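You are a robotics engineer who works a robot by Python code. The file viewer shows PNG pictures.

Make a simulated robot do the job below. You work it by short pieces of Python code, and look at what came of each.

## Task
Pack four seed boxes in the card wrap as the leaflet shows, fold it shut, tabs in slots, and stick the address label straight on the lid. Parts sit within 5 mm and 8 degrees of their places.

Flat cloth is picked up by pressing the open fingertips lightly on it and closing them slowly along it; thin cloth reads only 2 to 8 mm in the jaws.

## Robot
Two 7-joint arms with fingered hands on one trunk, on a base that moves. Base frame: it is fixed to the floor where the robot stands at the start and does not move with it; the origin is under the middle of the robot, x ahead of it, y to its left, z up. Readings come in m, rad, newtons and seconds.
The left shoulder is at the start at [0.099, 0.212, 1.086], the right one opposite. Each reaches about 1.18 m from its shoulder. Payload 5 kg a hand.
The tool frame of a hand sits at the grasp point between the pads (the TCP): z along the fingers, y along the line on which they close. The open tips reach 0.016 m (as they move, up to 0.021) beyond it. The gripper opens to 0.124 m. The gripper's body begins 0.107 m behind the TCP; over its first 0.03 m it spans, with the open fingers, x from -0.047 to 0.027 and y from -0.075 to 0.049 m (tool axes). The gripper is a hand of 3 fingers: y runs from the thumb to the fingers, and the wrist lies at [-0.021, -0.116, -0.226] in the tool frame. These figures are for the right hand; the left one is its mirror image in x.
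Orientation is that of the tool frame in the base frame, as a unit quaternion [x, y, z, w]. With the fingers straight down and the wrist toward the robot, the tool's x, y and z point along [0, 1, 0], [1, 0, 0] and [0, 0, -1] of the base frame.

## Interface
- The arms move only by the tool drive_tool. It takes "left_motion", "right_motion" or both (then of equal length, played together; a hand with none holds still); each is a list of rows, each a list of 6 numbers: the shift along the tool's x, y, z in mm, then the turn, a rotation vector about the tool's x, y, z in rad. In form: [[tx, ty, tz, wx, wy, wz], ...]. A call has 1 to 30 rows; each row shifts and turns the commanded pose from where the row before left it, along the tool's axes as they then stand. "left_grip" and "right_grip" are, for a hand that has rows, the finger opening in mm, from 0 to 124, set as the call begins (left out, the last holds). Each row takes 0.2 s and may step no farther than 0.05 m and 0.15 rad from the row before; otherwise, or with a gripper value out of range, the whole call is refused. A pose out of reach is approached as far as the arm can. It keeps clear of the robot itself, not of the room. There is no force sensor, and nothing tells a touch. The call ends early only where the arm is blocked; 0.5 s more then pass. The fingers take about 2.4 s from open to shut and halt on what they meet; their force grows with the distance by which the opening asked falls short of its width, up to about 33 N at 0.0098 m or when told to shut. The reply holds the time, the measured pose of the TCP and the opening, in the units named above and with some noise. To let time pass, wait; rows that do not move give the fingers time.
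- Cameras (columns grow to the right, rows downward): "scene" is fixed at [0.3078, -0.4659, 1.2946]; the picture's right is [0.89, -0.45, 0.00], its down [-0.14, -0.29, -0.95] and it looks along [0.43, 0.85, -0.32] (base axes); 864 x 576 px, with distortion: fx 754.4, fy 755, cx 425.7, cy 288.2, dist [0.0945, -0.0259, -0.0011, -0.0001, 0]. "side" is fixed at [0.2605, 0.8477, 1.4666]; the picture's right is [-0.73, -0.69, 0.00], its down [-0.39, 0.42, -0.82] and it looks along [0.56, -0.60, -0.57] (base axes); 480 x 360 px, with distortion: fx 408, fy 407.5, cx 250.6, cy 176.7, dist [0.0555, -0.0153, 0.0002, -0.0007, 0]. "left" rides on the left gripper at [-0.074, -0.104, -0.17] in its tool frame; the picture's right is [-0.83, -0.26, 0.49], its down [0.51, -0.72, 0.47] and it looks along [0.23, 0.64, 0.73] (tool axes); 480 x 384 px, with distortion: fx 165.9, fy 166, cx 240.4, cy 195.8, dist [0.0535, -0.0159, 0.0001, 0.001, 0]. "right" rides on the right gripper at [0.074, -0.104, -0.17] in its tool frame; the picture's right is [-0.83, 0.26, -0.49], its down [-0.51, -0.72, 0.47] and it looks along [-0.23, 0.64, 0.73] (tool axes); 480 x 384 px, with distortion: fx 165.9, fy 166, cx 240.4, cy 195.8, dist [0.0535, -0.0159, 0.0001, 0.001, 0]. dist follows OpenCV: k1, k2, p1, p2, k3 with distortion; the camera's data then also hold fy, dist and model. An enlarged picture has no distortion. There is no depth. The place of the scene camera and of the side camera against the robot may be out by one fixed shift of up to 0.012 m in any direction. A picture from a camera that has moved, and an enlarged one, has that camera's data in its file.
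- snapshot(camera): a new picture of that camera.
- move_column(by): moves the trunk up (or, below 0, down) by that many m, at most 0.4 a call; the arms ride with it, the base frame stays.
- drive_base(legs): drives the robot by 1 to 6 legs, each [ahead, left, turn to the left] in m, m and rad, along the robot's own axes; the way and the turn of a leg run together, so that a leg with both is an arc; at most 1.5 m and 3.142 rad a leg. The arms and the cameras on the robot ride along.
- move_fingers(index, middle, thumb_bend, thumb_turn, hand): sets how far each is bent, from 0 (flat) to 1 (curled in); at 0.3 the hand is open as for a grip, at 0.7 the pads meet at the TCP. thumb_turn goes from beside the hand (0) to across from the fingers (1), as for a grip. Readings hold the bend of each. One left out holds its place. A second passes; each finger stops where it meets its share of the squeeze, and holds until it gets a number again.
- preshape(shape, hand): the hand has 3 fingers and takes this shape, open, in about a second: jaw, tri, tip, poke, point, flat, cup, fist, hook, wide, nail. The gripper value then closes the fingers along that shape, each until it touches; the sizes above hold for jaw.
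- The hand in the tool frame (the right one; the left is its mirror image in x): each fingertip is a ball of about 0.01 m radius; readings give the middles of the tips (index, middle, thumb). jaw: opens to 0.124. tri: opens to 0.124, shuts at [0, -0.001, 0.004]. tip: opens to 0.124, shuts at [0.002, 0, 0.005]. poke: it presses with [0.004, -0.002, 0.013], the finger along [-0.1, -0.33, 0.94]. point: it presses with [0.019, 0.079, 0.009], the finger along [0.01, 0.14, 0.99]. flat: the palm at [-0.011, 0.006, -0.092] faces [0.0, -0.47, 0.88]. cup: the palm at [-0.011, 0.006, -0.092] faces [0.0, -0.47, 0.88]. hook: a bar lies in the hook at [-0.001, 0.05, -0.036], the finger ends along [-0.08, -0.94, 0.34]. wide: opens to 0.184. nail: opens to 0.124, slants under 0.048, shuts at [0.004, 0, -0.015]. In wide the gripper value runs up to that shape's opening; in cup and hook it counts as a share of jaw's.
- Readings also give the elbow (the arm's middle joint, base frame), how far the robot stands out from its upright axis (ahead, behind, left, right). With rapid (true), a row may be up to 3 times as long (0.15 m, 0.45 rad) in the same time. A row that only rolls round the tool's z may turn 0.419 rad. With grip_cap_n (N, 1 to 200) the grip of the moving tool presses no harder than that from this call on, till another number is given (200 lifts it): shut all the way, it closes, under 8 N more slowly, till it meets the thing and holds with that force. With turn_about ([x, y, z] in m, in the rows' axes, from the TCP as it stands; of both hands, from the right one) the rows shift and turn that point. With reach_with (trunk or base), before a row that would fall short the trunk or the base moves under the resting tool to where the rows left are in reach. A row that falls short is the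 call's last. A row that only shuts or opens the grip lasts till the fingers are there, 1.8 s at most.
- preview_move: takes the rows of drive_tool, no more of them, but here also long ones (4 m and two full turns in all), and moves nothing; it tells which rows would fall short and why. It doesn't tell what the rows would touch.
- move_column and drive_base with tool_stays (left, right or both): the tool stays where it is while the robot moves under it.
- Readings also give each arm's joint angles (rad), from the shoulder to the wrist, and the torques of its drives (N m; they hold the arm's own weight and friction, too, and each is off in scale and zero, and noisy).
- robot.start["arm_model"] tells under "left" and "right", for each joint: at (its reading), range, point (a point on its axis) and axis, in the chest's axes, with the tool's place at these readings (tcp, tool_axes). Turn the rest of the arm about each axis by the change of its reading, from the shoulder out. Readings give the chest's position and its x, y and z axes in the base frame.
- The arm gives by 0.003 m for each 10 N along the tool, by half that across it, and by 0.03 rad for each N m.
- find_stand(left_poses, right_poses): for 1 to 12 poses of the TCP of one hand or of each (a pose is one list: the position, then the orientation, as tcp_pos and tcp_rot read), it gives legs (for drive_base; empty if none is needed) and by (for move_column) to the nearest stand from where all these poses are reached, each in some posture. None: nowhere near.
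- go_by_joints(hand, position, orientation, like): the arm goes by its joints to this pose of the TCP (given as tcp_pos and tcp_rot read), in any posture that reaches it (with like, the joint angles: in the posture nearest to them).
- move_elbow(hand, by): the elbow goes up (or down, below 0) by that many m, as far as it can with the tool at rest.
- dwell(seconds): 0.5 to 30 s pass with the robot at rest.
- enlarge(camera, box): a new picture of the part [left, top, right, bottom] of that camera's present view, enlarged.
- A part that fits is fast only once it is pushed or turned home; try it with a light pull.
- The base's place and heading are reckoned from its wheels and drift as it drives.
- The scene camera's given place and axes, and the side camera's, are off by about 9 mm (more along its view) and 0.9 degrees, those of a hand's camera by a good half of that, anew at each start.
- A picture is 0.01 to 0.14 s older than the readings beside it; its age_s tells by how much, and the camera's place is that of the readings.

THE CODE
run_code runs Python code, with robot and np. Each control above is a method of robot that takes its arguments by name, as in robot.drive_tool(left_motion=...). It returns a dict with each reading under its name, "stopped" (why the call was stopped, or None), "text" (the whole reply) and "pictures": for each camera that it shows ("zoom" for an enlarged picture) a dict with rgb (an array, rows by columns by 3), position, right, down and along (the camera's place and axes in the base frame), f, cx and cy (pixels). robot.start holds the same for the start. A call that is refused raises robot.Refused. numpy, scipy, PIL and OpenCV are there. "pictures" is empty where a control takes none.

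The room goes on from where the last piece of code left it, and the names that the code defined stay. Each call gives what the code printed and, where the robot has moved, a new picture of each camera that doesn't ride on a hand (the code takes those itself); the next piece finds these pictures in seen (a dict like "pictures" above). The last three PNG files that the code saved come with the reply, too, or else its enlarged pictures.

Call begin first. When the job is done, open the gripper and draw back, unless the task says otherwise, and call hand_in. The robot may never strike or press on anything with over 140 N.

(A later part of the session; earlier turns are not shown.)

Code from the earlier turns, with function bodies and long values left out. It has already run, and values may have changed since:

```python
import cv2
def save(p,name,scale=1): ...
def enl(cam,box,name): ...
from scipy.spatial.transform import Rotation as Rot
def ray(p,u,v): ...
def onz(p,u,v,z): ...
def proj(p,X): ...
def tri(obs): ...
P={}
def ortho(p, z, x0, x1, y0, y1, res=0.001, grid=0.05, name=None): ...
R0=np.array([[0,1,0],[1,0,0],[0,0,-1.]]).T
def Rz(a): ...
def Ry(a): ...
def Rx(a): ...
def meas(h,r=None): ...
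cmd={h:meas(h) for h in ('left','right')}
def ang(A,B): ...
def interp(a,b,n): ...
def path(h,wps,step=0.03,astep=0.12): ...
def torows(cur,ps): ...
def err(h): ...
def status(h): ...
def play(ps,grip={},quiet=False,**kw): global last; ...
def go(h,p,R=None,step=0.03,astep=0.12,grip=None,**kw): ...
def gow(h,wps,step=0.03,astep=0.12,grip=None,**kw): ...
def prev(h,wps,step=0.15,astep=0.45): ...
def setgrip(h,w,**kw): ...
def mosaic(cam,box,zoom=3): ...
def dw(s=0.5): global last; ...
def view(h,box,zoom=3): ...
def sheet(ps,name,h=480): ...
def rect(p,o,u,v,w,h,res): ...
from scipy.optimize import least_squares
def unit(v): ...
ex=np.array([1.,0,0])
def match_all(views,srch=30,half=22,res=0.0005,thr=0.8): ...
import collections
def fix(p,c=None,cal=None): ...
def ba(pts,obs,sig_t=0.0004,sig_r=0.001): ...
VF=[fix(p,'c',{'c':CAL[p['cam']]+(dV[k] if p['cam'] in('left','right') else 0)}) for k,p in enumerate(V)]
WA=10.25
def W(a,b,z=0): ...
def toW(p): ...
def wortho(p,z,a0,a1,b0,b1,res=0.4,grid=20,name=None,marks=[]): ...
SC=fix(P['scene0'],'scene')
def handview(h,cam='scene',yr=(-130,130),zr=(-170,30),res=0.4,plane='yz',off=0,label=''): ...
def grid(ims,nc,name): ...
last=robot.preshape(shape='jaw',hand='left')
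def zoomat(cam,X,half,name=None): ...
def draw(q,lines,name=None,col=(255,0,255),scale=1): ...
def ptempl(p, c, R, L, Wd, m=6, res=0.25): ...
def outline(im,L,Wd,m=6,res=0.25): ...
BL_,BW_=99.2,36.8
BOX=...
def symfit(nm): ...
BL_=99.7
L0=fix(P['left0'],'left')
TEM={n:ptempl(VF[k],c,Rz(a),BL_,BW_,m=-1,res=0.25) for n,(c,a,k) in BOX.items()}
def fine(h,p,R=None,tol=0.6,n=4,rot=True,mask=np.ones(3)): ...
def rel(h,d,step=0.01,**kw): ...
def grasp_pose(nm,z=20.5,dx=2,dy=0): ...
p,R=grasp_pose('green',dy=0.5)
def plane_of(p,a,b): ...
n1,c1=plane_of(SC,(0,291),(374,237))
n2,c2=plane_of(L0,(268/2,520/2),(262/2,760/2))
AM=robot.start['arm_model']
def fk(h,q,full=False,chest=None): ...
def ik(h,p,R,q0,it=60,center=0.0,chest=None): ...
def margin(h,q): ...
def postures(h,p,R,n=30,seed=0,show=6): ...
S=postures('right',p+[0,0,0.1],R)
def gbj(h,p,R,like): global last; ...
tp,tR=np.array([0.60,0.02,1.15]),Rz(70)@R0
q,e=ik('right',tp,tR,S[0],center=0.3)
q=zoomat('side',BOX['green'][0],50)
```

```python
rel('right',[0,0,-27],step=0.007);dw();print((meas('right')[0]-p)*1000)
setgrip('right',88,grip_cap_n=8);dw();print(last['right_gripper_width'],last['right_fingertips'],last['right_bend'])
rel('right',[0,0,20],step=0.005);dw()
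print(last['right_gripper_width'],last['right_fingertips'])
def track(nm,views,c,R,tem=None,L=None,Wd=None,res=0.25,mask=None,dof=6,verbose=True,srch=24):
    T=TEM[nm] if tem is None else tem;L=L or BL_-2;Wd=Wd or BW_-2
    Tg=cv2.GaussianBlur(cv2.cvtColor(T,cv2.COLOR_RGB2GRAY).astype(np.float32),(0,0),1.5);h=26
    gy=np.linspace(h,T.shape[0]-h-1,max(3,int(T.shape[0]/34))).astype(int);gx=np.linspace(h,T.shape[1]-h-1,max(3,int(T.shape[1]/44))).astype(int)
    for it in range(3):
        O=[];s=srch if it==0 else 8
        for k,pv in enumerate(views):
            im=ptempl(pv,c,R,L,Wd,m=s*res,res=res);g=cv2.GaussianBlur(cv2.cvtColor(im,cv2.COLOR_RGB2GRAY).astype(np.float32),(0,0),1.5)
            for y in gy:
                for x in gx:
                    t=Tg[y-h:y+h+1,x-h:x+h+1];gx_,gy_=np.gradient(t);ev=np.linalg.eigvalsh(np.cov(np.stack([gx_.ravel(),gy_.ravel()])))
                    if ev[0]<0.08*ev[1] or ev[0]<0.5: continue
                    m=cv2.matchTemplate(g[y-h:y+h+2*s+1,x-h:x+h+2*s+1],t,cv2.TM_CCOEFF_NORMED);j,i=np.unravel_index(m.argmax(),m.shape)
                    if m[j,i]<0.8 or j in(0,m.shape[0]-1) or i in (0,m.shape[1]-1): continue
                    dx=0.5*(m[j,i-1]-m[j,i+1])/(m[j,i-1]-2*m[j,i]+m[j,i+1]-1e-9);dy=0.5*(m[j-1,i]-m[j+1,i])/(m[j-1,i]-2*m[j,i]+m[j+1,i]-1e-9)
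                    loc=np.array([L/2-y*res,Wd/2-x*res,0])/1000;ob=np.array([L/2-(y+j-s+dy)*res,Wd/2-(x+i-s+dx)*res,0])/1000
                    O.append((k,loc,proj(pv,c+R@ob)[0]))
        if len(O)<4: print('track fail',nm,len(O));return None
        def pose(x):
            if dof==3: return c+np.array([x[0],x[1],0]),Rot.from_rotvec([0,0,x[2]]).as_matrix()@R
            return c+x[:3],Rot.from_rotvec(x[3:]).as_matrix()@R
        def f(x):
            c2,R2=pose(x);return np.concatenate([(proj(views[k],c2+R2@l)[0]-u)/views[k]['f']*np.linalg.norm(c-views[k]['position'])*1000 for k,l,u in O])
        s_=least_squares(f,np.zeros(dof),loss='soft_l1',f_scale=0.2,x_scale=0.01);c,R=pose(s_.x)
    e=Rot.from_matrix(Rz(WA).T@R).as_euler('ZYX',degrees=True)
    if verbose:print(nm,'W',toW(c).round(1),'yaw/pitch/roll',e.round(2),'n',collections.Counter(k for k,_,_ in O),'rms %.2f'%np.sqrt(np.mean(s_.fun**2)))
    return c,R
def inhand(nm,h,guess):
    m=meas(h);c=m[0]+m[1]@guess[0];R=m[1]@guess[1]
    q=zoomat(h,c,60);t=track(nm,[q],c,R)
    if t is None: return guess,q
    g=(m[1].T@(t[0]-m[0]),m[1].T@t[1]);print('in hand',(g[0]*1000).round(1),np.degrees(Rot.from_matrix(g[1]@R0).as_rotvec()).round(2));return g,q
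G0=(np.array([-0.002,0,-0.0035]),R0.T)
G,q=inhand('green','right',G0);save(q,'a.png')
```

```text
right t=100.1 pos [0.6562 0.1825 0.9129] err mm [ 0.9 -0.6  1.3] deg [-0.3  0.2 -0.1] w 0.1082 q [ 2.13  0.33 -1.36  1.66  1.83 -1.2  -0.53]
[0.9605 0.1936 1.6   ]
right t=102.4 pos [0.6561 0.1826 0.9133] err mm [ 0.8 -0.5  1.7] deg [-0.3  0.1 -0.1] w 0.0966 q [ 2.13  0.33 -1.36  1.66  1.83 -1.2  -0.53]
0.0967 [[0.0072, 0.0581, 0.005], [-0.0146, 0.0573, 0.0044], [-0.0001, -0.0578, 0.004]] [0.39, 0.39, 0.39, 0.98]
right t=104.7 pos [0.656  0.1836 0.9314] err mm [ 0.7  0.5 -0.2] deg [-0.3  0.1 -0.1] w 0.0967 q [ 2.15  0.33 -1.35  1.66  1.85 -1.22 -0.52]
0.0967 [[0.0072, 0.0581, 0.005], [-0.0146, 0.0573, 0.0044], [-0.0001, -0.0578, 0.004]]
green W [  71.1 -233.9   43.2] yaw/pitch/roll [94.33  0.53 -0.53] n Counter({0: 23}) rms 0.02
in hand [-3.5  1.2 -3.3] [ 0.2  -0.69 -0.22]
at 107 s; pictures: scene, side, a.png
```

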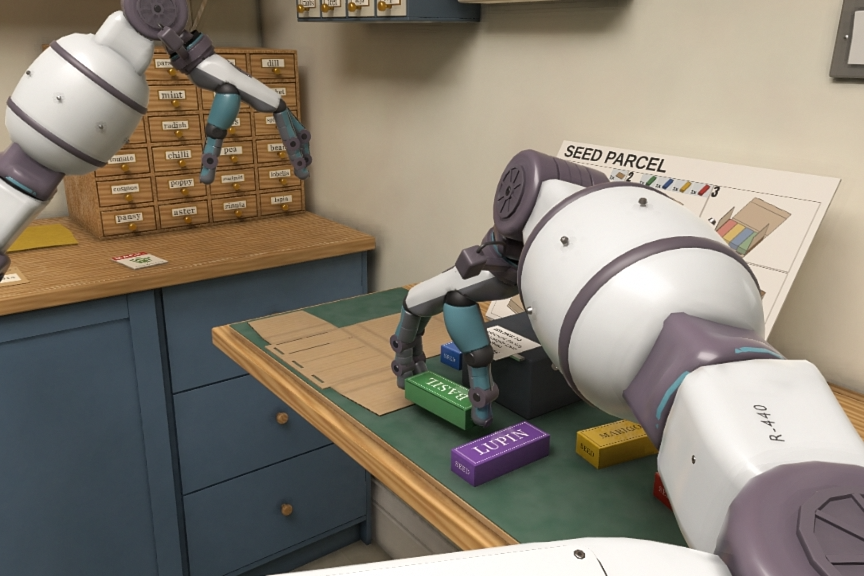

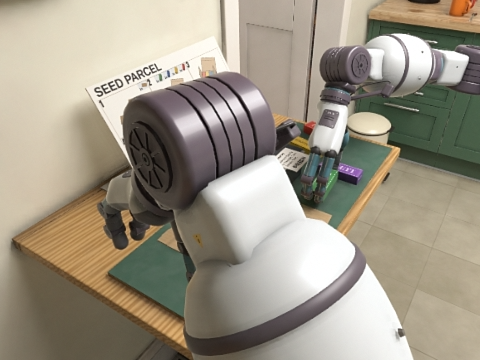

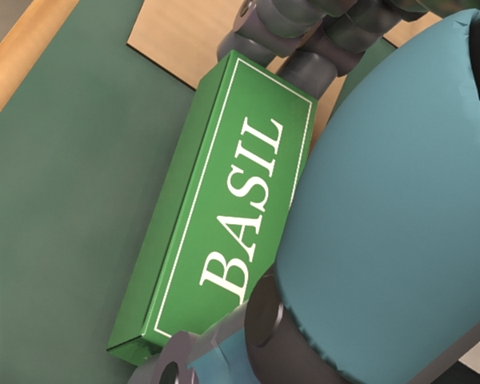

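```python
def tool_for(G,c,Rb):
    R=Rb@G[1].T;return c-R@G[0],R
LANE={'green':-57.4,'blue':-19.1,'yellow':19.1,'red':57.4}
rel('right',[0,0,100],step=0.025)
tp,tR=tool_for(G,W(64.5,LANE['green'],26),Rz(WA))
prev('right',[(tp+[0,0,0.11],tR),(tp,tR)])
go('right',tp+[0,0,0.11],tR,astep=0.1)
go('left',[0.62,0.64,1.05],Rz(0)@R0)
go('right',tp+[0,0,0.010],tR,step=0.015)
def seebox(nm,G,h='right',cams=('right','left'),half=55):
    m=meas(h);c=m[0]+m[1]@G[0];R=m[1]@G[1];qs=[zoomat(k,c,half if k==h else 40) for k in cams]
    for q in qs: track(nm,[q],c,R)
    t=track(nm,qs,c,R);return t,qs
dw();status('right')
t,qs=seebox('green',G)
sheet(qs,'a.png',420)
```

```text
right t=110.1 pos [0.6536 0.1817 1.0331] err mm [-1.7 -1.4  1.5] deg [-0.3  0.1 -0.1] w 0.0967 q [ 2.26  0.3  -1.28  1.61  1.94 -1.31 -0.5 ]
every row is in reach
right fingertips at the last pose, as now bent (base frame): [[0.675, 0.38, 0.91], [0.679, 0.357, 0.91], [0.562, 0.351, 0.91]]
right t=115.2 pos [0.6198 0.3605 1.0233] err mm [ 0.3 -1.  -0.6] deg [ 0.   0.1 -0.1] w 0.0967 q [ 2.62 -0.11 -1.6   1.62  1.33 -1.46  1.59]
left t=116.7 pos [0.6191 0.6409 1.0524] err mm [-0.9  0.9  2.4] deg [-0.1  0.1 -0.2] w 0.1165 q [ 1.02  1.27  0.35  1.78  1.3  -1.7   0.1 ]
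right t=118.9 pos [0.6204 0.3621 0.9238] err mm [ 0.9  0.6 -0.1] deg [ 0.   0.1 -0.1] w 0.0967 q [ 2.44 -0.12 -1.62  1.66  1.14 -1.5   1.65]
right t=119.7 pos [0.6204 0.362  0.9241] err mm [0.9 0.5 0.2] deg [ 0.   0.1 -0.1] w 0.0972 q [ 2.44 -0.12 -1.62  1.66  1.14 -1.5   1.65]
green W [ 65.3 -55.7  34.2] yaw/pitch/roll [-0.19  0.1   0.16] n Counter({0: 23}) rms 0.03
green W [ 63.9 -58.   32.3] yaw/pitch/roll [-0.04 -0.19 -0.17] n Counter({0: 17}) rms 0.04
green W [ 62.8 -53.9  37.9] yaw/pitch/roll [-1.11  1.83  0.95] n Counter({0: 23, 1: 17}) rms 0.26
at 122 s; pictures: scene, side, a.png
```

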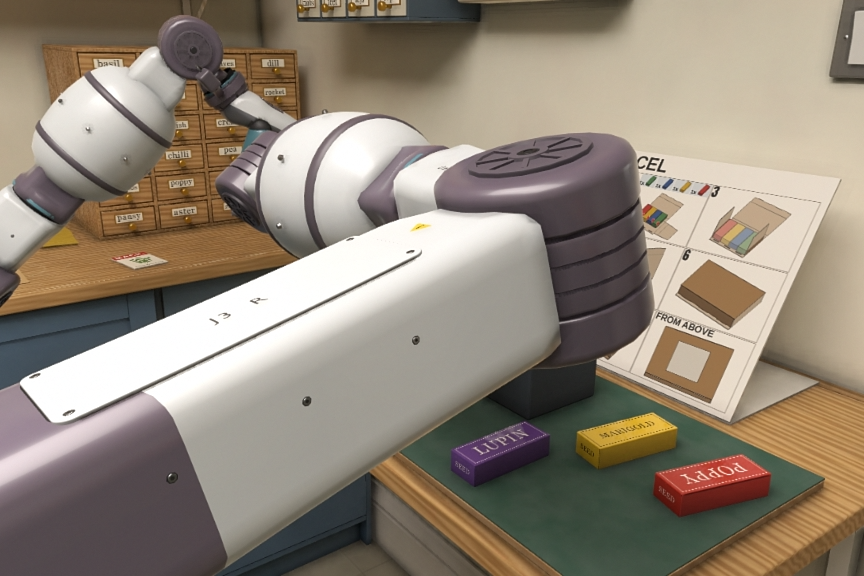

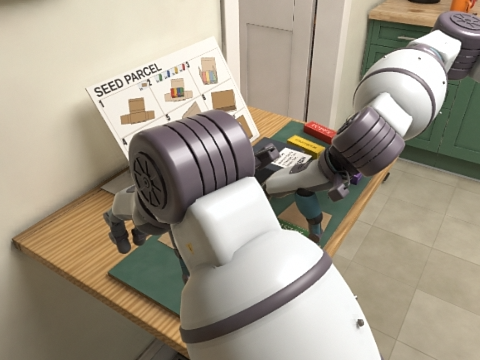

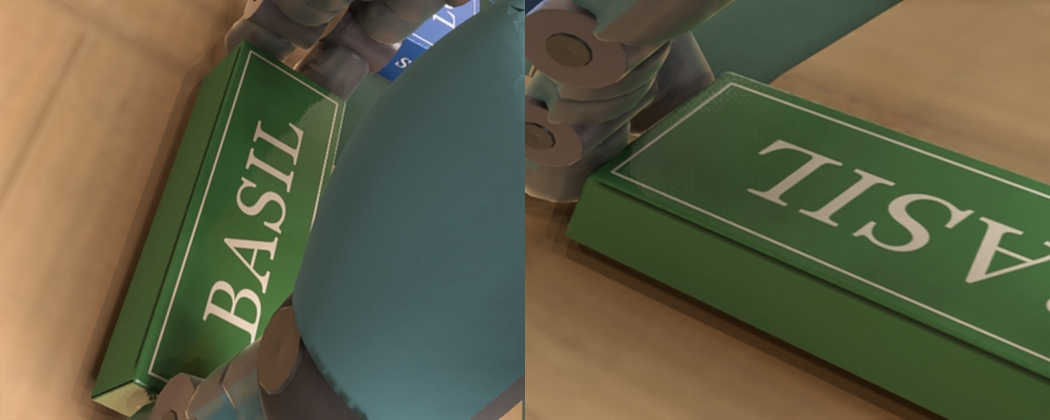

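```python
RW=Rz(WA)
WF=[(9,68),(9,40),(9,14),(9,-14),(9,-40),(9,-68),(0,81),(0,-81),(11,81),(11,-81),(117,81),(117,-81),(15,75.6),(15,37.8),(77,37.8),(58,75.6),(96,75.6),(111,37.8),(19,-179),(109,-179),(109,179),(285,80),(285,-80),(286,65),(286,42),(286,12),(286,-12),(286,-42),(286,-65)]
def patch(p,c,R,loc,half,res):
    o=c+R@(np.array(loc)+[half*res,half*res,0])/1000
    return cv2.GaussianBlur(cv2.cvtColor(rect(p,o,-R[:,1],-R[:,0],(2*half+0.5)*res/1000,(2*half+0.5)*res/1000,res/1000),cv2.COLOR_RGB2GRAY).astype(np.float32),(0,0),1.3)
WT=[((a,b,0),patch(VF[10],W(0,0,2.1),RW,(a,b,0),20,0.3)) for a,b in WF]
def trackpts(TT,views,c,R,res=0.3,dof=6,srch=20,thr=0.85,nm='wrap',prior=None):
    c0,R0_=c,R
    for it in range(3):
        O=[];s=srch if it==0 else 6
        for k,pv in enumerate(views):
            for loc,t in TT:
                h=t.shape[0]//2;g=patch(pv,c,R,loc,h+s,res)
                if g.min()<1: continue
                m=cv2.matchTemplate(g,t,cv2.TM_CCOEFF_NORMED);j,i=np.unravel_index(m.argmax(),m.shape)
                if m[j,i]<thr or j in(0,m.shape[0]-1) or i in (0,m.shape[1]-1): continue
                dx=0.5*(m[j,i-1]-m[j,i+1])/(m[j,i-1]-2*m[j,i]+m[j,i+1]-1e-9);dy=0.5*(m[j-1,i]-m[j+1,i])/(m[j-1,i]-2*m[j,i]+m[j+1,i]-1e-9)
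                l=np.array(loc)/1000;O.append((k,l,proj(pv,c+R@(l-np.array([j-s+dy,i-s+dx,0])*res/1000))[0]))
        if len(O)<3: print('fail',nm,len(O));return None
        def pose(x):
            if dof==3: return c+np.array([x[0],x[1],0]),Rot.from_rotvec([0,0,x[2]]).as_matrix()@R
            return c+x[:3],Rot.from_rotvec(x[3:]).as_matrix()@R
        def f(x):
            c2,R2=pose(x);r=np.concatenate([(proj(views[k],c2+R2@l)[0]-u)/views[k]['f']*np.linalg.norm(c-views[k]['position'])*1000 for k,l,u in O])
            return np.r_[r,Rot.from_matrix(R2@R0_.T).as_rotvec()[:2]*(50 if prior is None else prior)]
        s_=least_squares(f,np.zeros(dof),loss='cauchy',f_scale=0.3,x_scale=0.01);c,R=pose(s_.x)
    print(nm,'W',toW(c).round(1),'ypr',Rot.from_matrix(RW.T@R).as_euler('ZYX',degrees=True).round(2),'n',len(O),'med %.2f'%np.median(np.abs(s_.fun)))
    return c,R
def cover(cam,pts,zoom=3,pad=8):
    C=fix(P[cam+'0'],cam) if cam in('scene','side') else fix(robot.snapshot(camera=cam)['pictures'][cam],cam)
    uv=proj(C,pts);Hh,Ww=C['rgb'].shape[:2]
    box=[max(0,uv[:,0].min()-pad),max(0,uv[:,1].min()-pad),min(Ww,uv[:,0].max()+pad),min(Hh,uv[:,1].max()+pad)]
    return fix(mosaic(cam,box,zoom),cam)
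BASE=[W(0,90),W(0,-90),W(125,90),W(125,-90),W(125,-90,30),W(0,-90,30)]
def relbox(nm,cam,c,R):
    q=cover(cam,BASE);w=trackpts(WT,[q],W(0,0,2.1),RW);t=track(nm,[q],c,R)
    if w is None or t is None: return None,q
    d=w[1].T@(t[0]-w[0])*1000+[0,0,2.1];e=Rot.from_matrix(w[1].T@t[1]).as_euler('ZYX',degrees=True)
    print('  REL',cam,nm,d.round(1),e.round(2));return (d,e),q
m=meas('right');c,Rb=m[0]+m[1]@G[0],m[1]@G[1]
r1,q1=relbox('green','right',c,Rb);r2,q2=relbox('green','left',c,Rb)
sheet([q1,q2],'a.png',450)
```

```text
wrap W [1.1 0.5 1.6] ypr [0.06 0.1  0.05] n 15 med 0.03
green W [ 65.3 -56.5  34.5] yaw/pitch/roll [0.12 0.08 1.36] n Counter({0: 23}) rms 0.04
  REL right green [ 64.1 -57.   35.2] [ 0.07 -0.02  1.31]
wrap W [-0.2 -0.4  1.4] ypr [ 0.02  0.1  -0.09] n 13 med 0.06
green W [ 63.9 -59.   32.8] yaw/pitch/roll [0.04 0.18 1.07] n Counter({0: 17}) rms 0.18
  REL left green [ 64.1 -58.7  33.5] [0.03 0.07 1.16]
at 128 s; pictures: a.png
```

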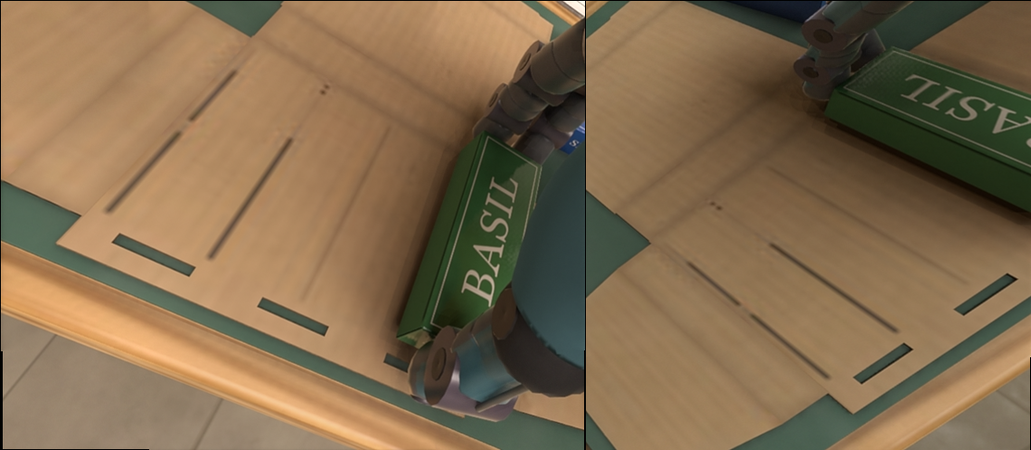

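```python
rel('right',list(RW@[0.3,-0.2,-9.7]),step=0.003);dw();status('right');print(last['right_fingertips'])
setgrip('right',110);dw()
rel('right',[0,0,40],step=0.01);dw()
r1,q1=relbox('green','right',W(64.5,-57.4,26),RW);r2,q2=relbox('green','left',W(64.5,-57.4,26),RW)
sheet([q1,q2],'a.png',350)
```

```text
right t=130.9 pos [0.6199 0.3612 0.9152] err mm [ 0.1 -0.1  1. ] deg [ 0.   0.1 -0.1] w 0.0942 q [ 2.42 -0.12 -1.63  1.66  1.13 -1.49  1.66]
right t=131.7 pos [0.62   0.3612 0.9152] err mm [ 0.2 -0.1  1. ] deg [ 0.   0.1 -0.1] w 0.0942 q [ 2.42 -0.12 -1.63  1.66  1.13 -1.49  1.66]
[[0.0092, 0.0578, 0.0048], [-0.0146, 0.0573, 0.0044], [0.0005, -0.058, 0.0019]]
right t=133.3 pos [0.62   0.3613 0.9152] err mm [ 0.2 -0.   1. ] deg [ 0.   0.1 -0.1] w 0.109 q [ 2.42 -0.12 -1.63  1.66  1.13 -1.49  1.66]
right t=135.9 pos [0.6198 0.3605 0.9537] err mm [-0.  -0.8 -0.5] deg [ 0.   0.1 -0.1] w 0.1085 q [ 2.46 -0.11 -1.58  1.66  1.17 -1.52  1.62]
wrap W [ 0.1 -0.5  2.9] ypr [ 0.04  0.05 -0.  ] n 13 med 0.02
green W [ 64.1 -56.2  26.8] yaw/pitch/roll [0.24 0.07 0.06] n Counter({0: 28}) rms 0.02
  REL right green [ 64.  -55.8  26. ] [0.21 0.02 0.06]
wrap W [-0.3 -0.3  1.5] ypr [ 0.01  0.12 -0.08] n 13 med 0.05
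green W [ 64.1 -57.   24. ] yaw/pitch/roll [ 0.31  0.06 -0.18] n Counter({0: 20}) rms 0.12
  REL left green [ 64.3 -56.7  24.6] [ 0.3  -0.06 -0.11]
at 141 s; pictures: scene, side, a.png
```

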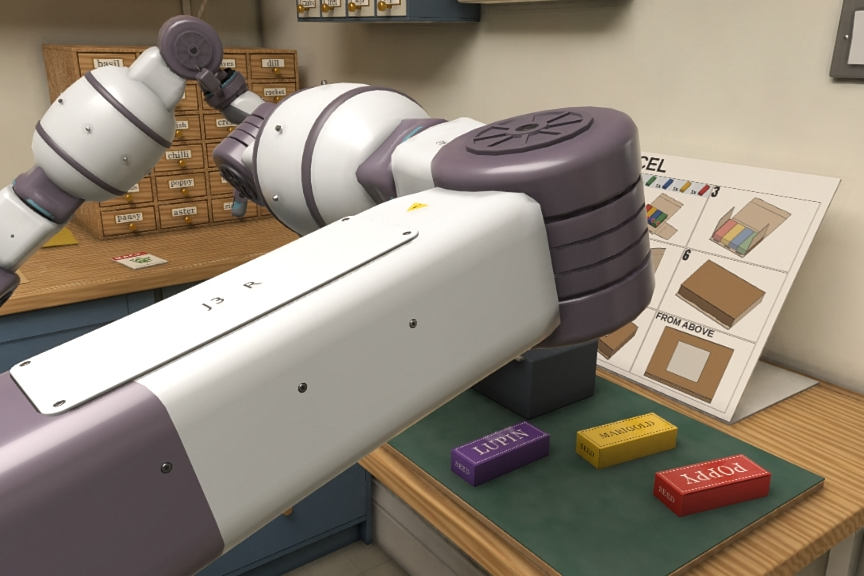

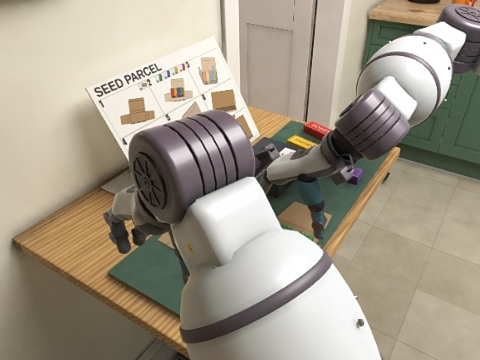

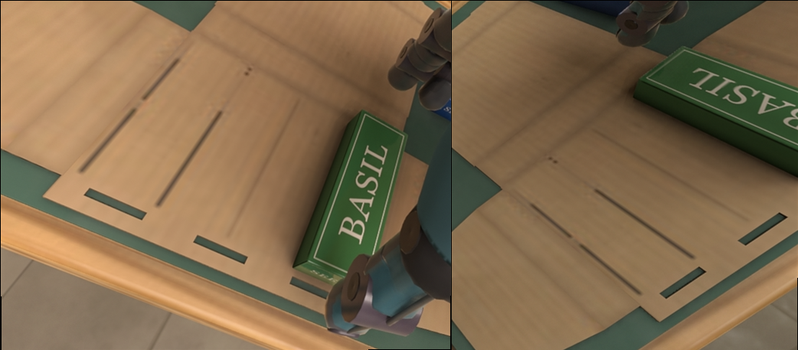

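```python
def approach(nm,h='right'):
    p,R=grasp_pose(nm,dx=3,dy=0.5)
    cur=cmd[h][0];zt=max(cur[2],1.03)
    gow(h,[([cur[0],cur[1],zt],None),([p[0],p[1],zt],R)],step=0.03,astep=0.1,grip=112,quiet=True)
    go(h,p+[0,0,0.026],R,step=0.015);dw()
    c,a,_=BOX[nm];q=zoomat(h,c,70);t=track(nm,[q],c,Rz(a))
    print('seen minus known',((t[0]-c)*1000).round(1));status(h)
    return p,R,q
p,R,q=approach('blue');save(q,'a.png')
```

```text
right t=148.0 pos [0.7795 0.3342 0.9373] err mm [-2.2  0.8 -0.4] deg [ 0.1  0.1 -0.1] w 0.11 q [ 2.38 -0.06 -1.61  1.35  1.14 -1.31  1.24]
blue W [ 217.  -112.8   24.7] yaw/pitch/roll [ 4.43  0.14 -0.07] n Counter({0: 18}) rms 0.03
seen minus known [-0.8  0.4  0.8]
right t=148.8 pos [0.7797 0.3342 0.9373] err mm [-2.   0.8 -0.4] deg [ 0.1  0.1 -0.1] w 0.11 q [ 2.38 -0.06 -1.61  1.35  1.14 -1.31  1.24]
at 150 s; pictures: scene, side, a.png
```

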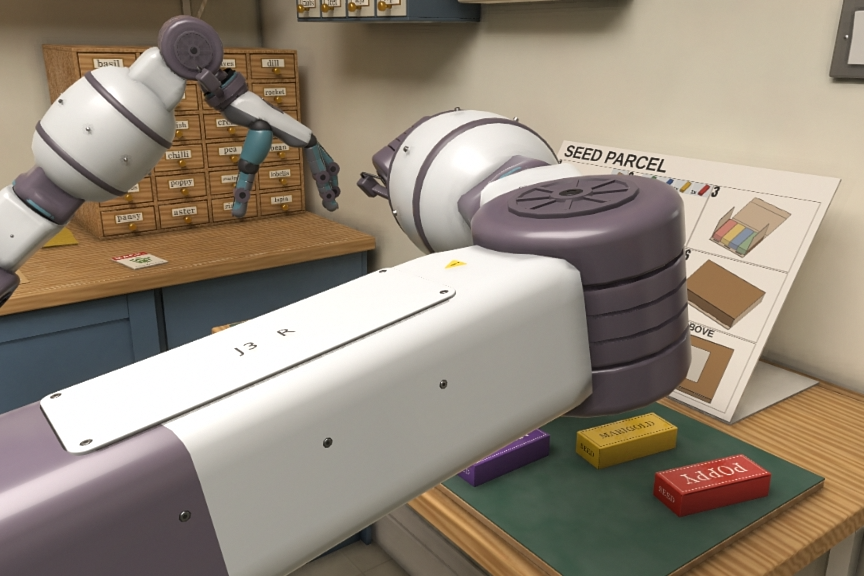

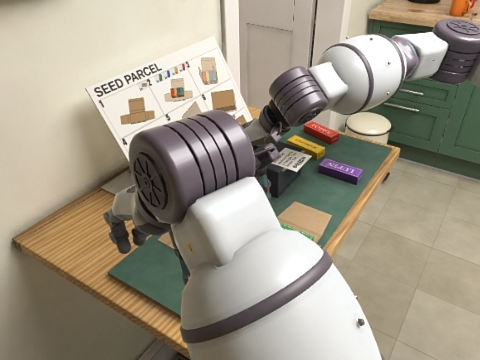

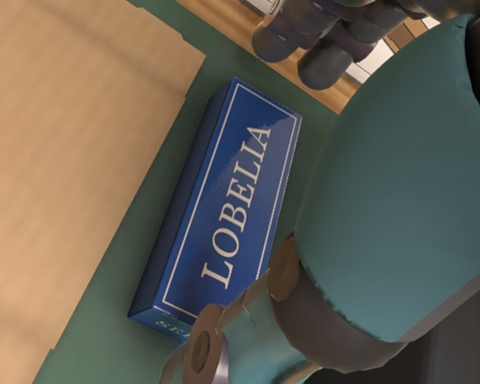

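```python
def pick(nm,p,R,h='right',fx=None):
    e=p+[0,0,0.026]-meas(h)[0];e[2]=0
    go(h,cmd[h][0]+e*0.7+[0,0,-0.026],R,step=0.007,quiet=True);dw();print('at grasp',((meas(h)[0]-p)*1000).round(1))
    setgrip(h,88,grip_cap_n=6,quiet=True);dw()
    rel(h,[0,0,20],step=0.005,quiet=True);dw();print(last[h+'_gripper_width'],last[h+'_fingertips'])
    G,q=inhand(nm,h,(np.array([-0.003,0,-0.0035]),R0.T));return G,q
def carry(nm,G,b,h='right',dz=8,off=3):
    tp,tR=tool_for(G,W(64.3,b+off,26),RW);cur=cmd[h][0]
    gow(h,[([cur[0],cur[1],1.03],None),([tp[0],tp[1],1.03],tR)],step=0.025,astep=0.1,quiet=True)
    go(h,tp+[0,0,dz/1000],tR,step=0.015);dw()
    m=meas(h);return relbox(nm,h,m[0]+m[1]@G[0],m[1]@G[1])
G,q=pick('blue',p,R)
assert last['right_gripper_width']>0.09
r1,q1=carry('blue',G,-18.4)
sheet([q,q1],'a.png',380)
```

```text
at grasp [ 2.5 -0.6  1.2]
0.0961 [[0.007, 0.058, 0.0049], [-0.0159, 0.058, 0.0054], [0.0017, -0.0584, 0.0037]]
blue W [ 220.9 -114.2   43.6] yaw/pitch/roll [ 4.24  0.38 -1.34] n Counter({0: 17}) rms 0.04
in hand [-2.5  2.1 -3.2] [ 0.31 -1.43  0.21]
right t=166.1 pos [0.6113 0.4007 0.9219] err mm [ 0.2 -1.  -0.1] deg [ 0.3  0.1 -0.1] w 0.0953 q [ 2.41 -0.19 -1.61  1.59  1.12 -1.49  1.66]
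wrap W [-1.6 -1.   1.8] ypr [-0.08  0.1   0.07] n 13 med 0.05
blue W [ 59.8 -17.1  33.5] yaw/pitch/roll [-0.15 -0.11  0.12] n Counter({0: 17}) rms 0.02
  REL right blue [ 61.4 -16.   33.9] [-0.07 -0.21  0.05]
at 169 s; pictures: scene, side, a.png
```

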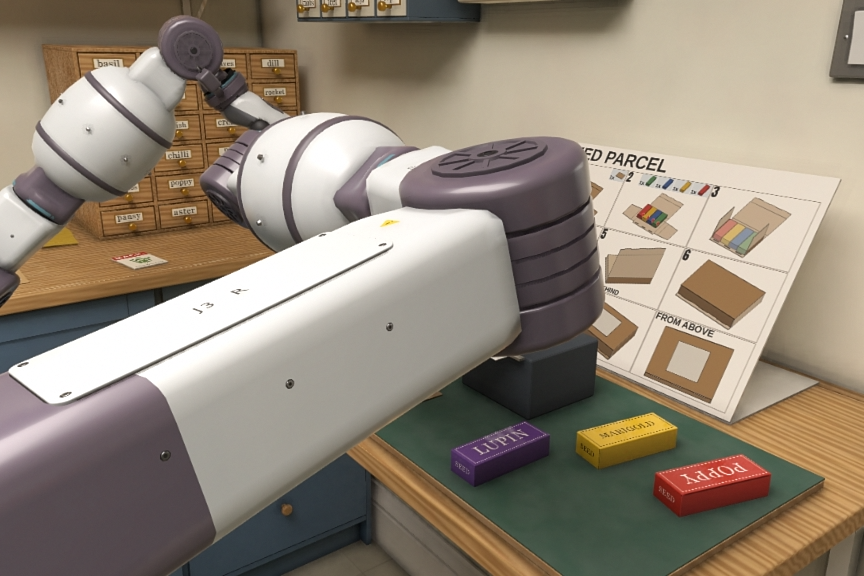

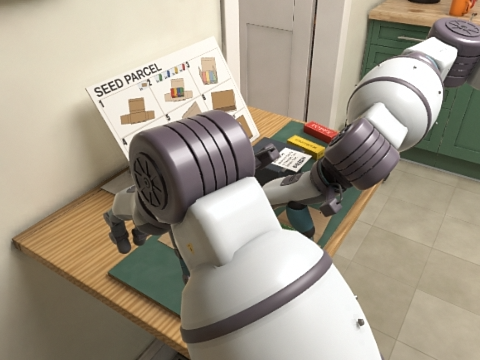

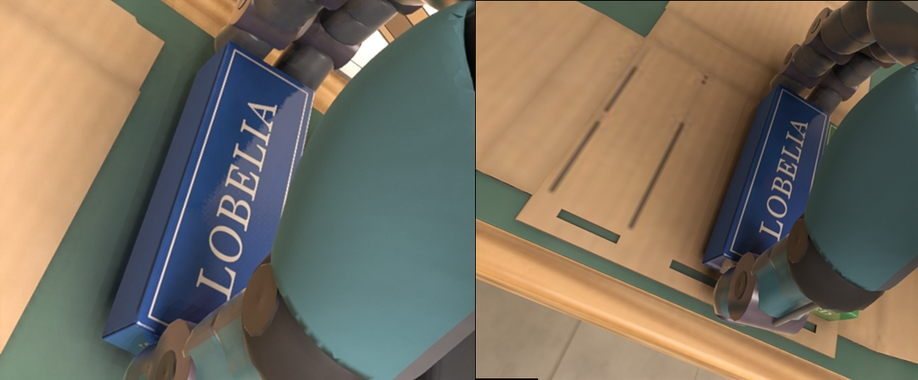

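```python
def settle(nm,r1,b,h='right',a=64.3):
    for it in range(3):
        d,e=r1;dz=28-d[2] if it==0 else 0
        mv=np.array([a-d[0],b-d[1],dz])
        if it>0 and abs(mv[0])<1.0 and abs(mv[1])<0.5 and abs(e[0])<0.5: break
        R=Rz(-e[0]*0.8)@cmd[h][1] if abs(e[0])>0.3 else cmd[h][1]
        go(h,cmd[h][0]+RW@(mv*[0.8,0.8,1])/1000,R,step=0.003,quiet=True);dw()
        r1,q=relbox(nm,h,W(a,b,28),RW)
    d,e=r1
    rel(h,[0,0,25.5-d[2]],step=0.002,quiet=True);dw()
    setgrip(h,110,quiet=True);dw()
    rel(h,[0,0,40],step=0.01,quiet=True);dw()
    return relbox(nm,h,W(a,b,26),RW)
r1,q1=settle('blue',r1,-18.4)
r2,q2=relbox('green','left',W(64.3,-56,26),RW)
sheet([q1,q2],'a.png',350)
```

```text
wrap W [ 0.  -0.2  0.8] ypr [0.07 0.06 0.03] n 14 med 0.04
blue W [ 63.8 -16.6  26.7] yaw/pitch/roll [-0.18 -0.15 -1.26] n Counter({0: 17}) rms 0.02
  REL right blue [ 63.7 -16.4  28.1] [-0.25 -0.21 -1.29]
wrap W [-0.8 -0.3  1.4] ypr [0.08 0.04 0.1 ] n 14 med 0.04
blue W [ 64.  -19.2  27.8] yaw/pitch/roll [0.41 0.23 0.49] n Counter({0: 17}) rms 0.02
  REL right blue [ 64.7 -18.9  28.5] [0.33 0.19 0.4 ]
wrap W [-0.8 -0.3  1.5] ypr [0.09 0.05 0.1 ] n 14 med 0.04
blue W [ 63.8 -19.3  27.5] yaw/pitch/roll [ 0.42 -0.06  0.42] n Counter({0: 17}) rms 0.02
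  REL right blue [ 64.5 -19.   28.3] [ 0.33 -0.11  0.32]
wrap W [ 0.3 -0.2  1.1] ypr [-0.03 -0.03  0.12] n 13 med 0.04
blue W [ 64.2 -18.7  25.3] yaw/pitch/roll [ 0.09  0.04 -0.08] n Counter({0: 19}) rms 0.01
  REL right blue [ 64.  -18.4  26.3] [ 0.12  0.08 -0.2 ]
wrap W [-0.2 -0.3  1.5] ypr [ 0.01  0.1  -0.07] n 13 med 0.05
green W [ 64.1 -57.3  24.2] yaw/pitch/roll [ 0.49  0.13 -0.14] n Counter({0: 20}) rms 0.12
  REL left green [ 64.3 -57.   24.8] [ 0.48  0.02 -0.07]
at 196 s; pictures: scene, side, a.png
```

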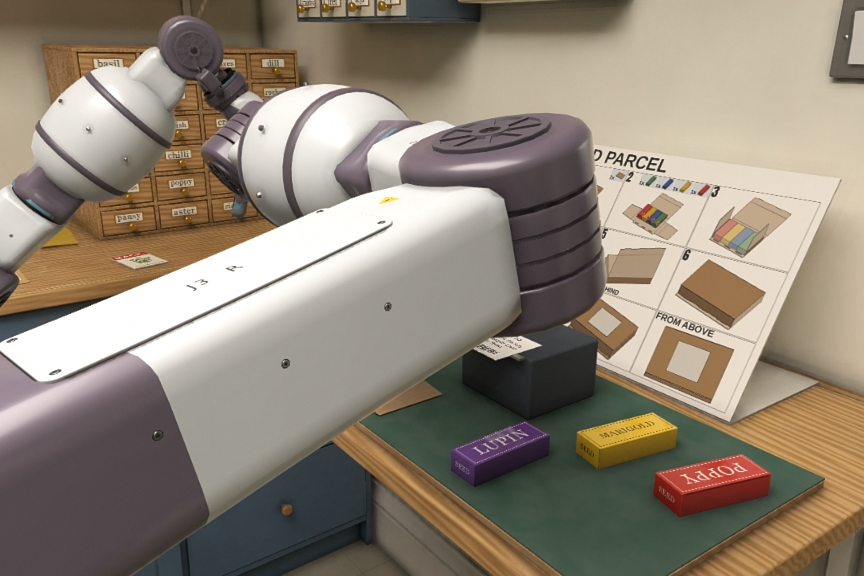

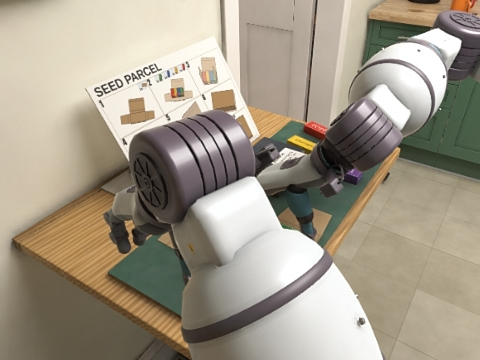

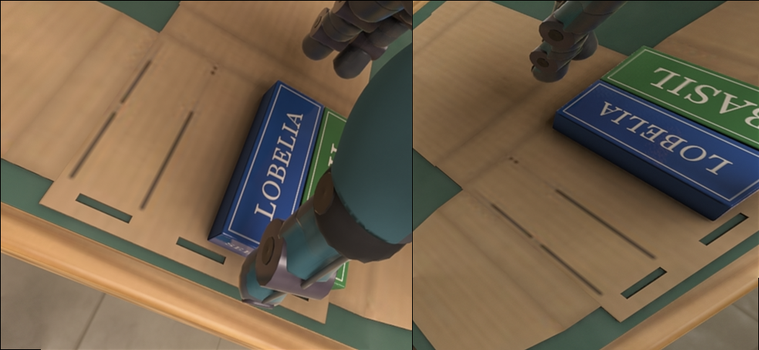

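```python
go('left',[0.60,0.75,1.07],Rz(0)@R0);print(last['left_elbow'])
p,R,q0=approach('yellow')
G,q=pick('yellow',p,R)
assert last['right_gripper_width']>0.09
tp,tR=tool_for(G,W(64.3,22,26),RW)
prev('right',[([cmd['right'][0][0],cmd['right'][0][1],1.03],None),([tp[0],tp[1],1.03],tR),(tp,tR)])
r1,q1=carry('yellow',G,19.2)
sheet([q,q1],'a.png',350)
```

```text
left t=199.6 pos [0.5984 0.7504 1.0709] err mm [-1.6  0.4  0.9] deg [-0.2 -0.1 -0.2] w 0.1165 q [ 0.99  1.31  0.43  1.54  1.31 -1.7  -0.14]
[0.1694, 0.6771, 1.0027]
right t=205.7 pos [0.8023 0.06   0.9365] err mm [ 0.8  1.6 -1.2] deg [0.  0.2 0.2] w 0.1141 q [ 2.34  0.44 -1.61  1.75  1.08 -1.42  1.37]
yellow W [ 189.1 -387.8   23.3] yaw/pitch/roll [-10.18  -0.3    0.2 ] n Counter({0: 10}) rms 0.03
seen minus known [ 1.7 -0.1 -0.6]
right t=206.4 pos [0.8019 0.0598 0.937 ] err mm [ 0.4  1.4 -0.7] deg [0.  0.2 0.2] w 0.1141 q [ 2.34  0.44 -1.61  1.75  1.08 -1.42  1.37]
at grasp [ 0.1 -1.7 -1. ]
0.0971 [[0.0083, 0.0572, 0.0056], [-0.0155, 0.0578, 0.0042], [0.0001, -0.0592, 0.0038]]
yellow W [ 186.5 -386.8   44.3] yaw/pitch/roll [-10.86   0.94   1.73] n Counter({0: 8}) rms 0.01
in hand [-1.7 -2.8 -4.9] [0.76 1.74 0.78]
every row is in reach
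right fingertips at the last pose, as now bent (base frame): [[0.664, 0.458, 0.908], [0.67, 0.435, 0.909], [0.552, 0.427, 0.908]]
right t=223.5 pos [0.6094 0.4384 0.9208] err mm [-0.  -0.1  0.5] deg [0.3 0.1 0.1] w 0.0971 q [ 2.42 -0.29 -1.61  1.47  1.12 -1.52  1.59]
wrap W [-0.  -0.5  2.4] ypr [-0.05 -0.02  0.03] n 10 med 0.04
yellow W [66.8 20.9 35.9] yaw/pitch/roll [ 0.45 -0.13  1.68] n Counter({0: 7}) rms 0.01
  REL right yellow [66.8 21.4 35.5] [ 0.5  -0.11  1.66]
at 227 s; pictures: scene, side, a.png
```

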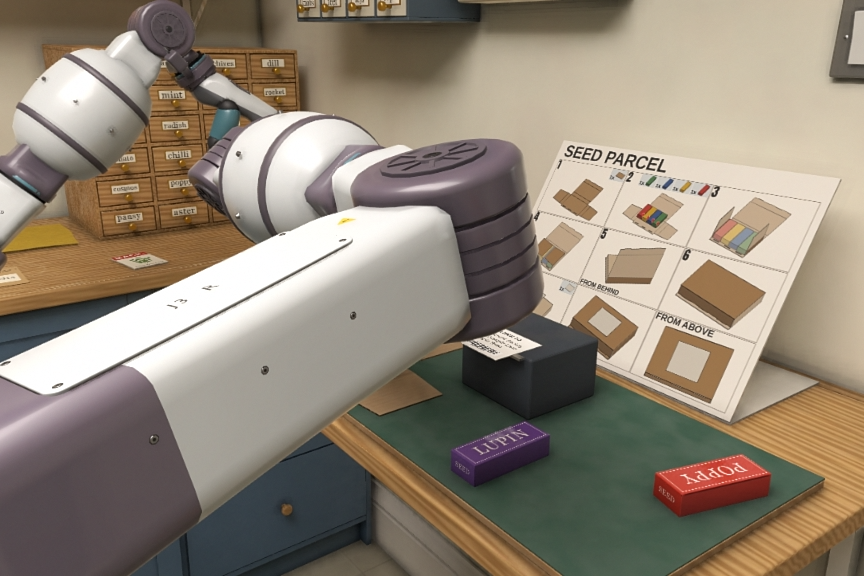

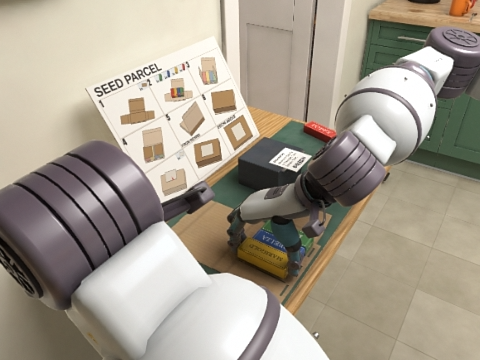

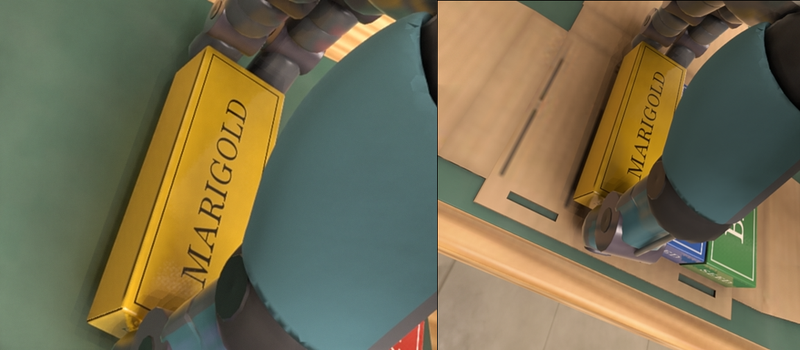

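```python
def settle(nm,r1,b,h='right',a=64.3):
    for it in range(4):
        d,e=r1;dz=28-d[2] if it==0 else 0
        mv=np.array([a-d[0],b-(d[1]+24*np.sin(np.radians(e[2]))),dz])
        if it>0 and abs(mv[0])<1.0 and abs(mv[1])<0.6 and abs(e[0])<0.5: break
        R=Rz(-e[0]*0.6)@cmd[h][1] if abs(e[0])>0.4 else cmd[h][1]
        go(h,cmd[h][0]+RW@(mv*[0.7,0.6,1])/1000,R,step=0.003,quiet=True);dw()
        r1,q=relbox(nm,h,W(a,b,28),RW)
    d,e=r1
    rel(h,[0,0,25.5-d[2]],step=0.002,quiet=True);dw()
    setgrip(h,110,quiet=True);dw()
    rel(h,[0,0,40],step=0.01,quiet=True);dw()
    return relbox(nm,h,W(a,b,26),RW)
r1,q1=settle('yellow',r1,19.3)
p,R,q0=approach('red')
sheet([q1,q0],'a.png',350)
```

```text
wrap W [-1.   0.1  2. ] ypr [-0.08 -0.05  0.07] n 9 med 0.06
yellow W [62.8 19.9 28. ] yaw/pitch/roll [-0.13 -0.04  0.52] n Counter({0: 8}) rms 0.01
  REL right yellow [63.7 19.9 28.1] [-0.05  0.01  0.45]
wrap W [-1.   0.2  2. ] ypr [-0.08 -0.05  0.07] n 9 med 0.04
yellow W [62.8 19.9 28. ] yaw/pitch/roll [-0.14 -0.04 -1.2 ] n Counter({0: 8}) rms 0.01
  REL right yellow [63.8 19.9 28.1] [-0.06  0.01 -1.27]
wrap W [-1.2 -0.4  2.7] ypr [ 0.01 -0.01  0.03] n 11 med 0.04
yellow W [63.4 18.8 26.2] yaw/pitch/roll [ 0.19 -0.39  0.35] n Counter({0: 11}) rms 0.03
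  REL right yellow [64.6 19.2 25.5] [ 0.19 -0.38  0.32]
right t=255.0 pos [ 0.8202 -0.0395  0.9368] err mm [ 1.3 -1.6 -0.9] deg [-0.  -0.2 -0.2] w 0.1111 q [ 2.42  0.59 -1.66  1.8   1.12 -1.4   1.35]
red W [ 186.9 -484.9   24.1] yaw/pitch/roll [-15.23   0.12   0.08] n Counter({0: 29}) rms 0.07
seen minus known [-0.4  0.2  0.2]
right t=255.8 pos [ 0.8208 -0.0388  0.9361] err mm [ 1.9 -0.9 -1.6] deg [ 0.1 -0.1 -0.2] w 0.1111 q [ 2.42  0.59 -1.66  1.8   1.12 -1.39  1.35]
at 257 s; pictures: scene, side, a.png
```

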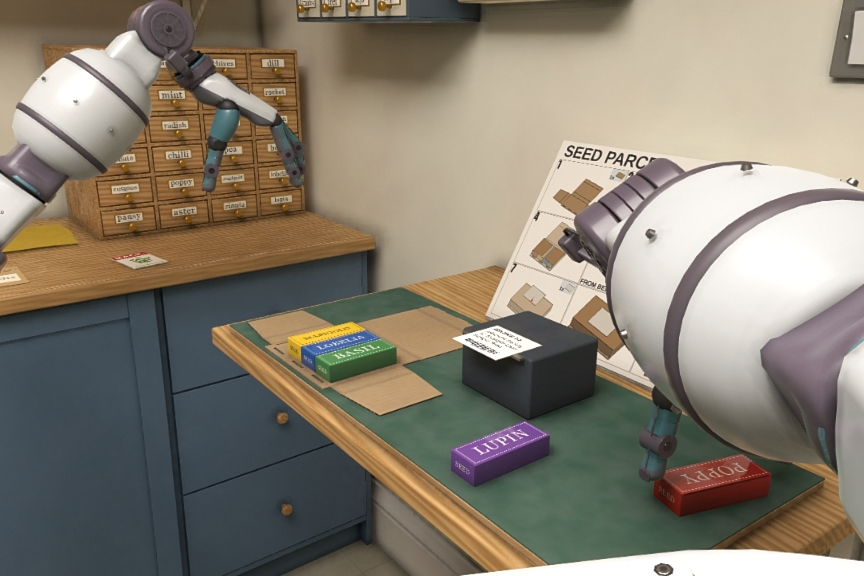

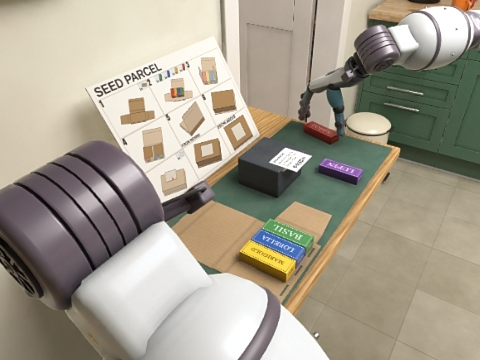

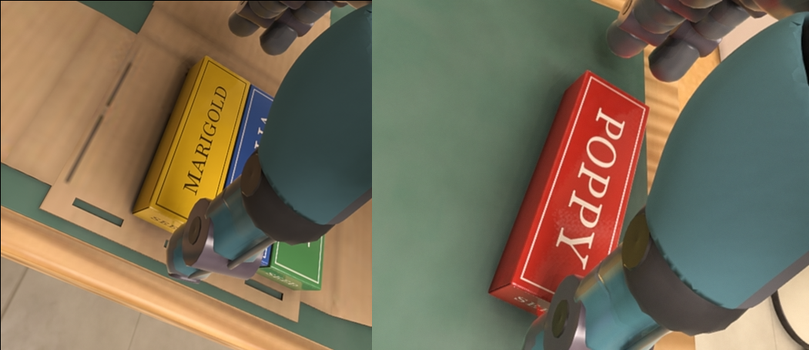

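```python
WT=[w for w in WT if w[0][:2]!=(109,179)]+[((a,b,0),patch(VF[6],W(0,0,2.1),RW,(a,b,0),20,0.3)) for a,b in[(19,179),(109,179)]]
BASE=[W(0,185),W(0,-90),W(125,185),W(125,-90),W(125,-90,30),W(0,-90,30)]
G,q=pick('red',p,R)
assert last['right_gripper_width']>0.09
tp,tR=tool_for(G,W(64.3,60,26),RW)
prev('right',[([cmd['right'][0][0],cmd['right'][0][1],1.03],None),([tp[0],tp[1],1.03],tR),(tp,tR)])
r1,q1=carry('red',G,57.0)
sheet([q,q1],'a.png',350)
```

```text
at grasp [-1.9  1.  -1.6]
0.0978 [[0.0076, 0.0583, 0.0059], [-0.0157, 0.0586, 0.0055], [-0.0004, -0.0582, 0.0041]]
red W [ 187.4 -485.7   42.9] yaw/pitch/roll [-15.73   0.1   -0.52] n Counter({0: 24}) rms 0.06
in hand [-5.2  0.1 -2.3] [ 0.18 -0.6   0.37]
every row is in reach
right fingertips at the last pose, as now bent (base frame): [[0.655, 0.498, 0.911], [0.659, 0.474, 0.91], [0.542, 0.47, 0.911]]
right t=277.2 pos [0.6003 0.48   0.9216] err mm [ 1.2  1.2 -1.4] deg [ 0.4  0.1 -0.1] w 0.0985 q [ 2.46 -0.36 -1.62  1.38  1.17 -1.47  1.61]
wrap W [-0.2  0.   2.2] ypr [-0.02  0.02  0.02] n 6 med 0.08
red W [66.6 62.  35.7] yaw/pitch/roll [ 0.2  -0.17  0.5 ] n Counter({0: 24}) rms 0.07
  REL right red [66.7 62.  35.6] [ 0.22 -0.19  0.48]
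at 280 s; pictures: scene, side, a.png
```

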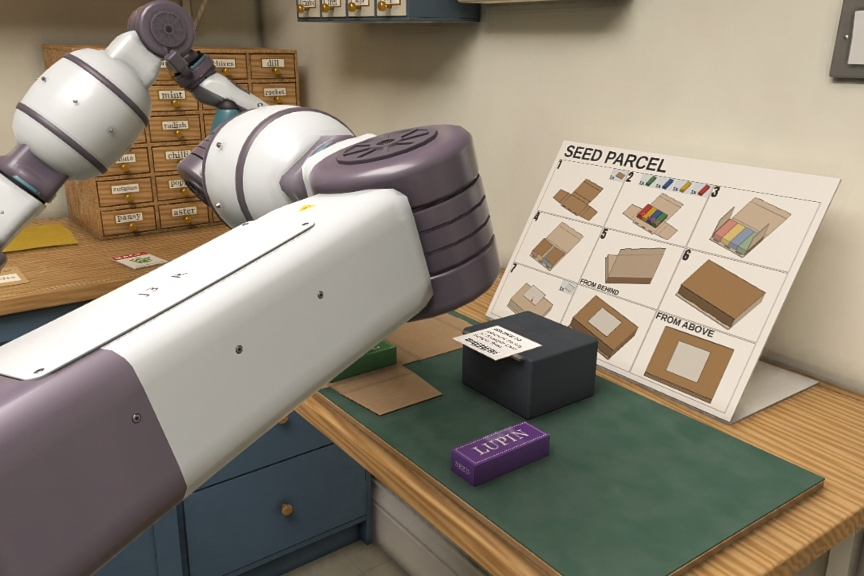

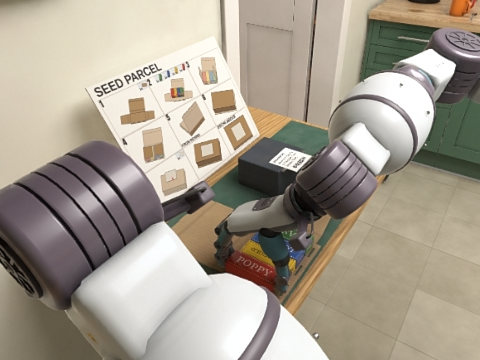

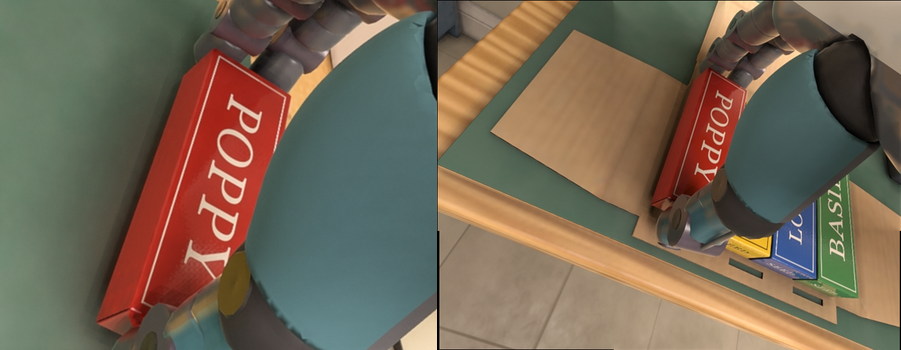

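```python
r1,q1=settle('red',r1,57.0)
cur=cmd['right'][0]
gow('right',[([cur[0],cur[1],1.04],None),([0.62,0.27,1.04],Rz(10)@R0)]);dw()
def allbox(cam,q=None):
    q=q or cover(cam,BASE);w=trackpts(WT,[q],W(0,0,2.1),RW)
    for nm,b in LANE.items():
        t=track(nm,[q],W(64.3,b,26),RW,verbose=False)
        if t is not None and w is not None: print(nm,(w[1].T@(t[0]-w[0])*1000+[0,0,2.1]).round(1),Rot.from_matrix(w[1].T@t[1]).as_euler('ZYX',degrees=True).round(1))
    return q
q=allbox('right');save(q,'a.png')
```

```text
wrap W [-0.9 -0.1  2. ] ypr [ 0.02 -0.1  -0.12] n 5 med 0.09
red W [61.1 58.5 28.8] yaw/pitch/roll [0.23 0.38 0.04] n Counter({0: 24}) rms 0.07
  REL right red [62.1 58.5 28.9] [0.21 0.48 0.16]
wrap W [-1.4 -0.9  1.1] ypr [-0.13 -0.09 -0.06] n 5 med 0.05
red W [62.  56.7 27.9] yaw/pitch/roll [ 0.18 -0.54  1.49] n Counter({0: 24}) rms 0.07
  REL right red [63.3 57.7 28.8] [ 0.31 -0.45  1.54]
wrap W [-0.5  0.4  1. ] ypr [-0.04 -0.09  0.1 ] n 5 med 0.06
red W [63.8 57.2 27.3] yaw/pitch/roll [-0.15 -0.54  0.65] n Counter({0: 24}) rms 0.07
  REL right red [64.3 56.9 28.2] [-0.11 -0.45  0.56]
wrap W [-0.6 -0.6  2. ] ypr [-0.03 -0.05 -0.01] n 7 med 0.07
red W [63.5 55.1 26.2] yaw/pitch/roll [ 0.19 -0.03 -0.08] n Counter({0: 29}) rms 0.04
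  REL right red [64.1 55.7 26.3] [ 0.23  0.02 -0.07]
right t=311.0 pos [0.6203 0.2698 1.0404] err mm [ 0.3 -0.2  0.4] deg [0.3 0.  0.1] w 0.1095 q [ 2.56  0.08 -1.5   1.8   1.29 -1.57  1.56]
wrap W [-0.6  0.7  2.9] ypr [-0.01  0.   -0.08] n 12 med 0.05
green [ 64.3 -56.1  25.4] [ 0.5 -0.1  0.1]
blue [ 64.2 -18.4  25.7] [ 0.1 -0.1  0.1]
yellow [64.7 18.6 25.5] [ 0.  -0.3 -0. ]
red [64.  55.6 26.2] [ 0.2  0.  -0. ]
at 314 s; pictures: scene, side, a.png
```

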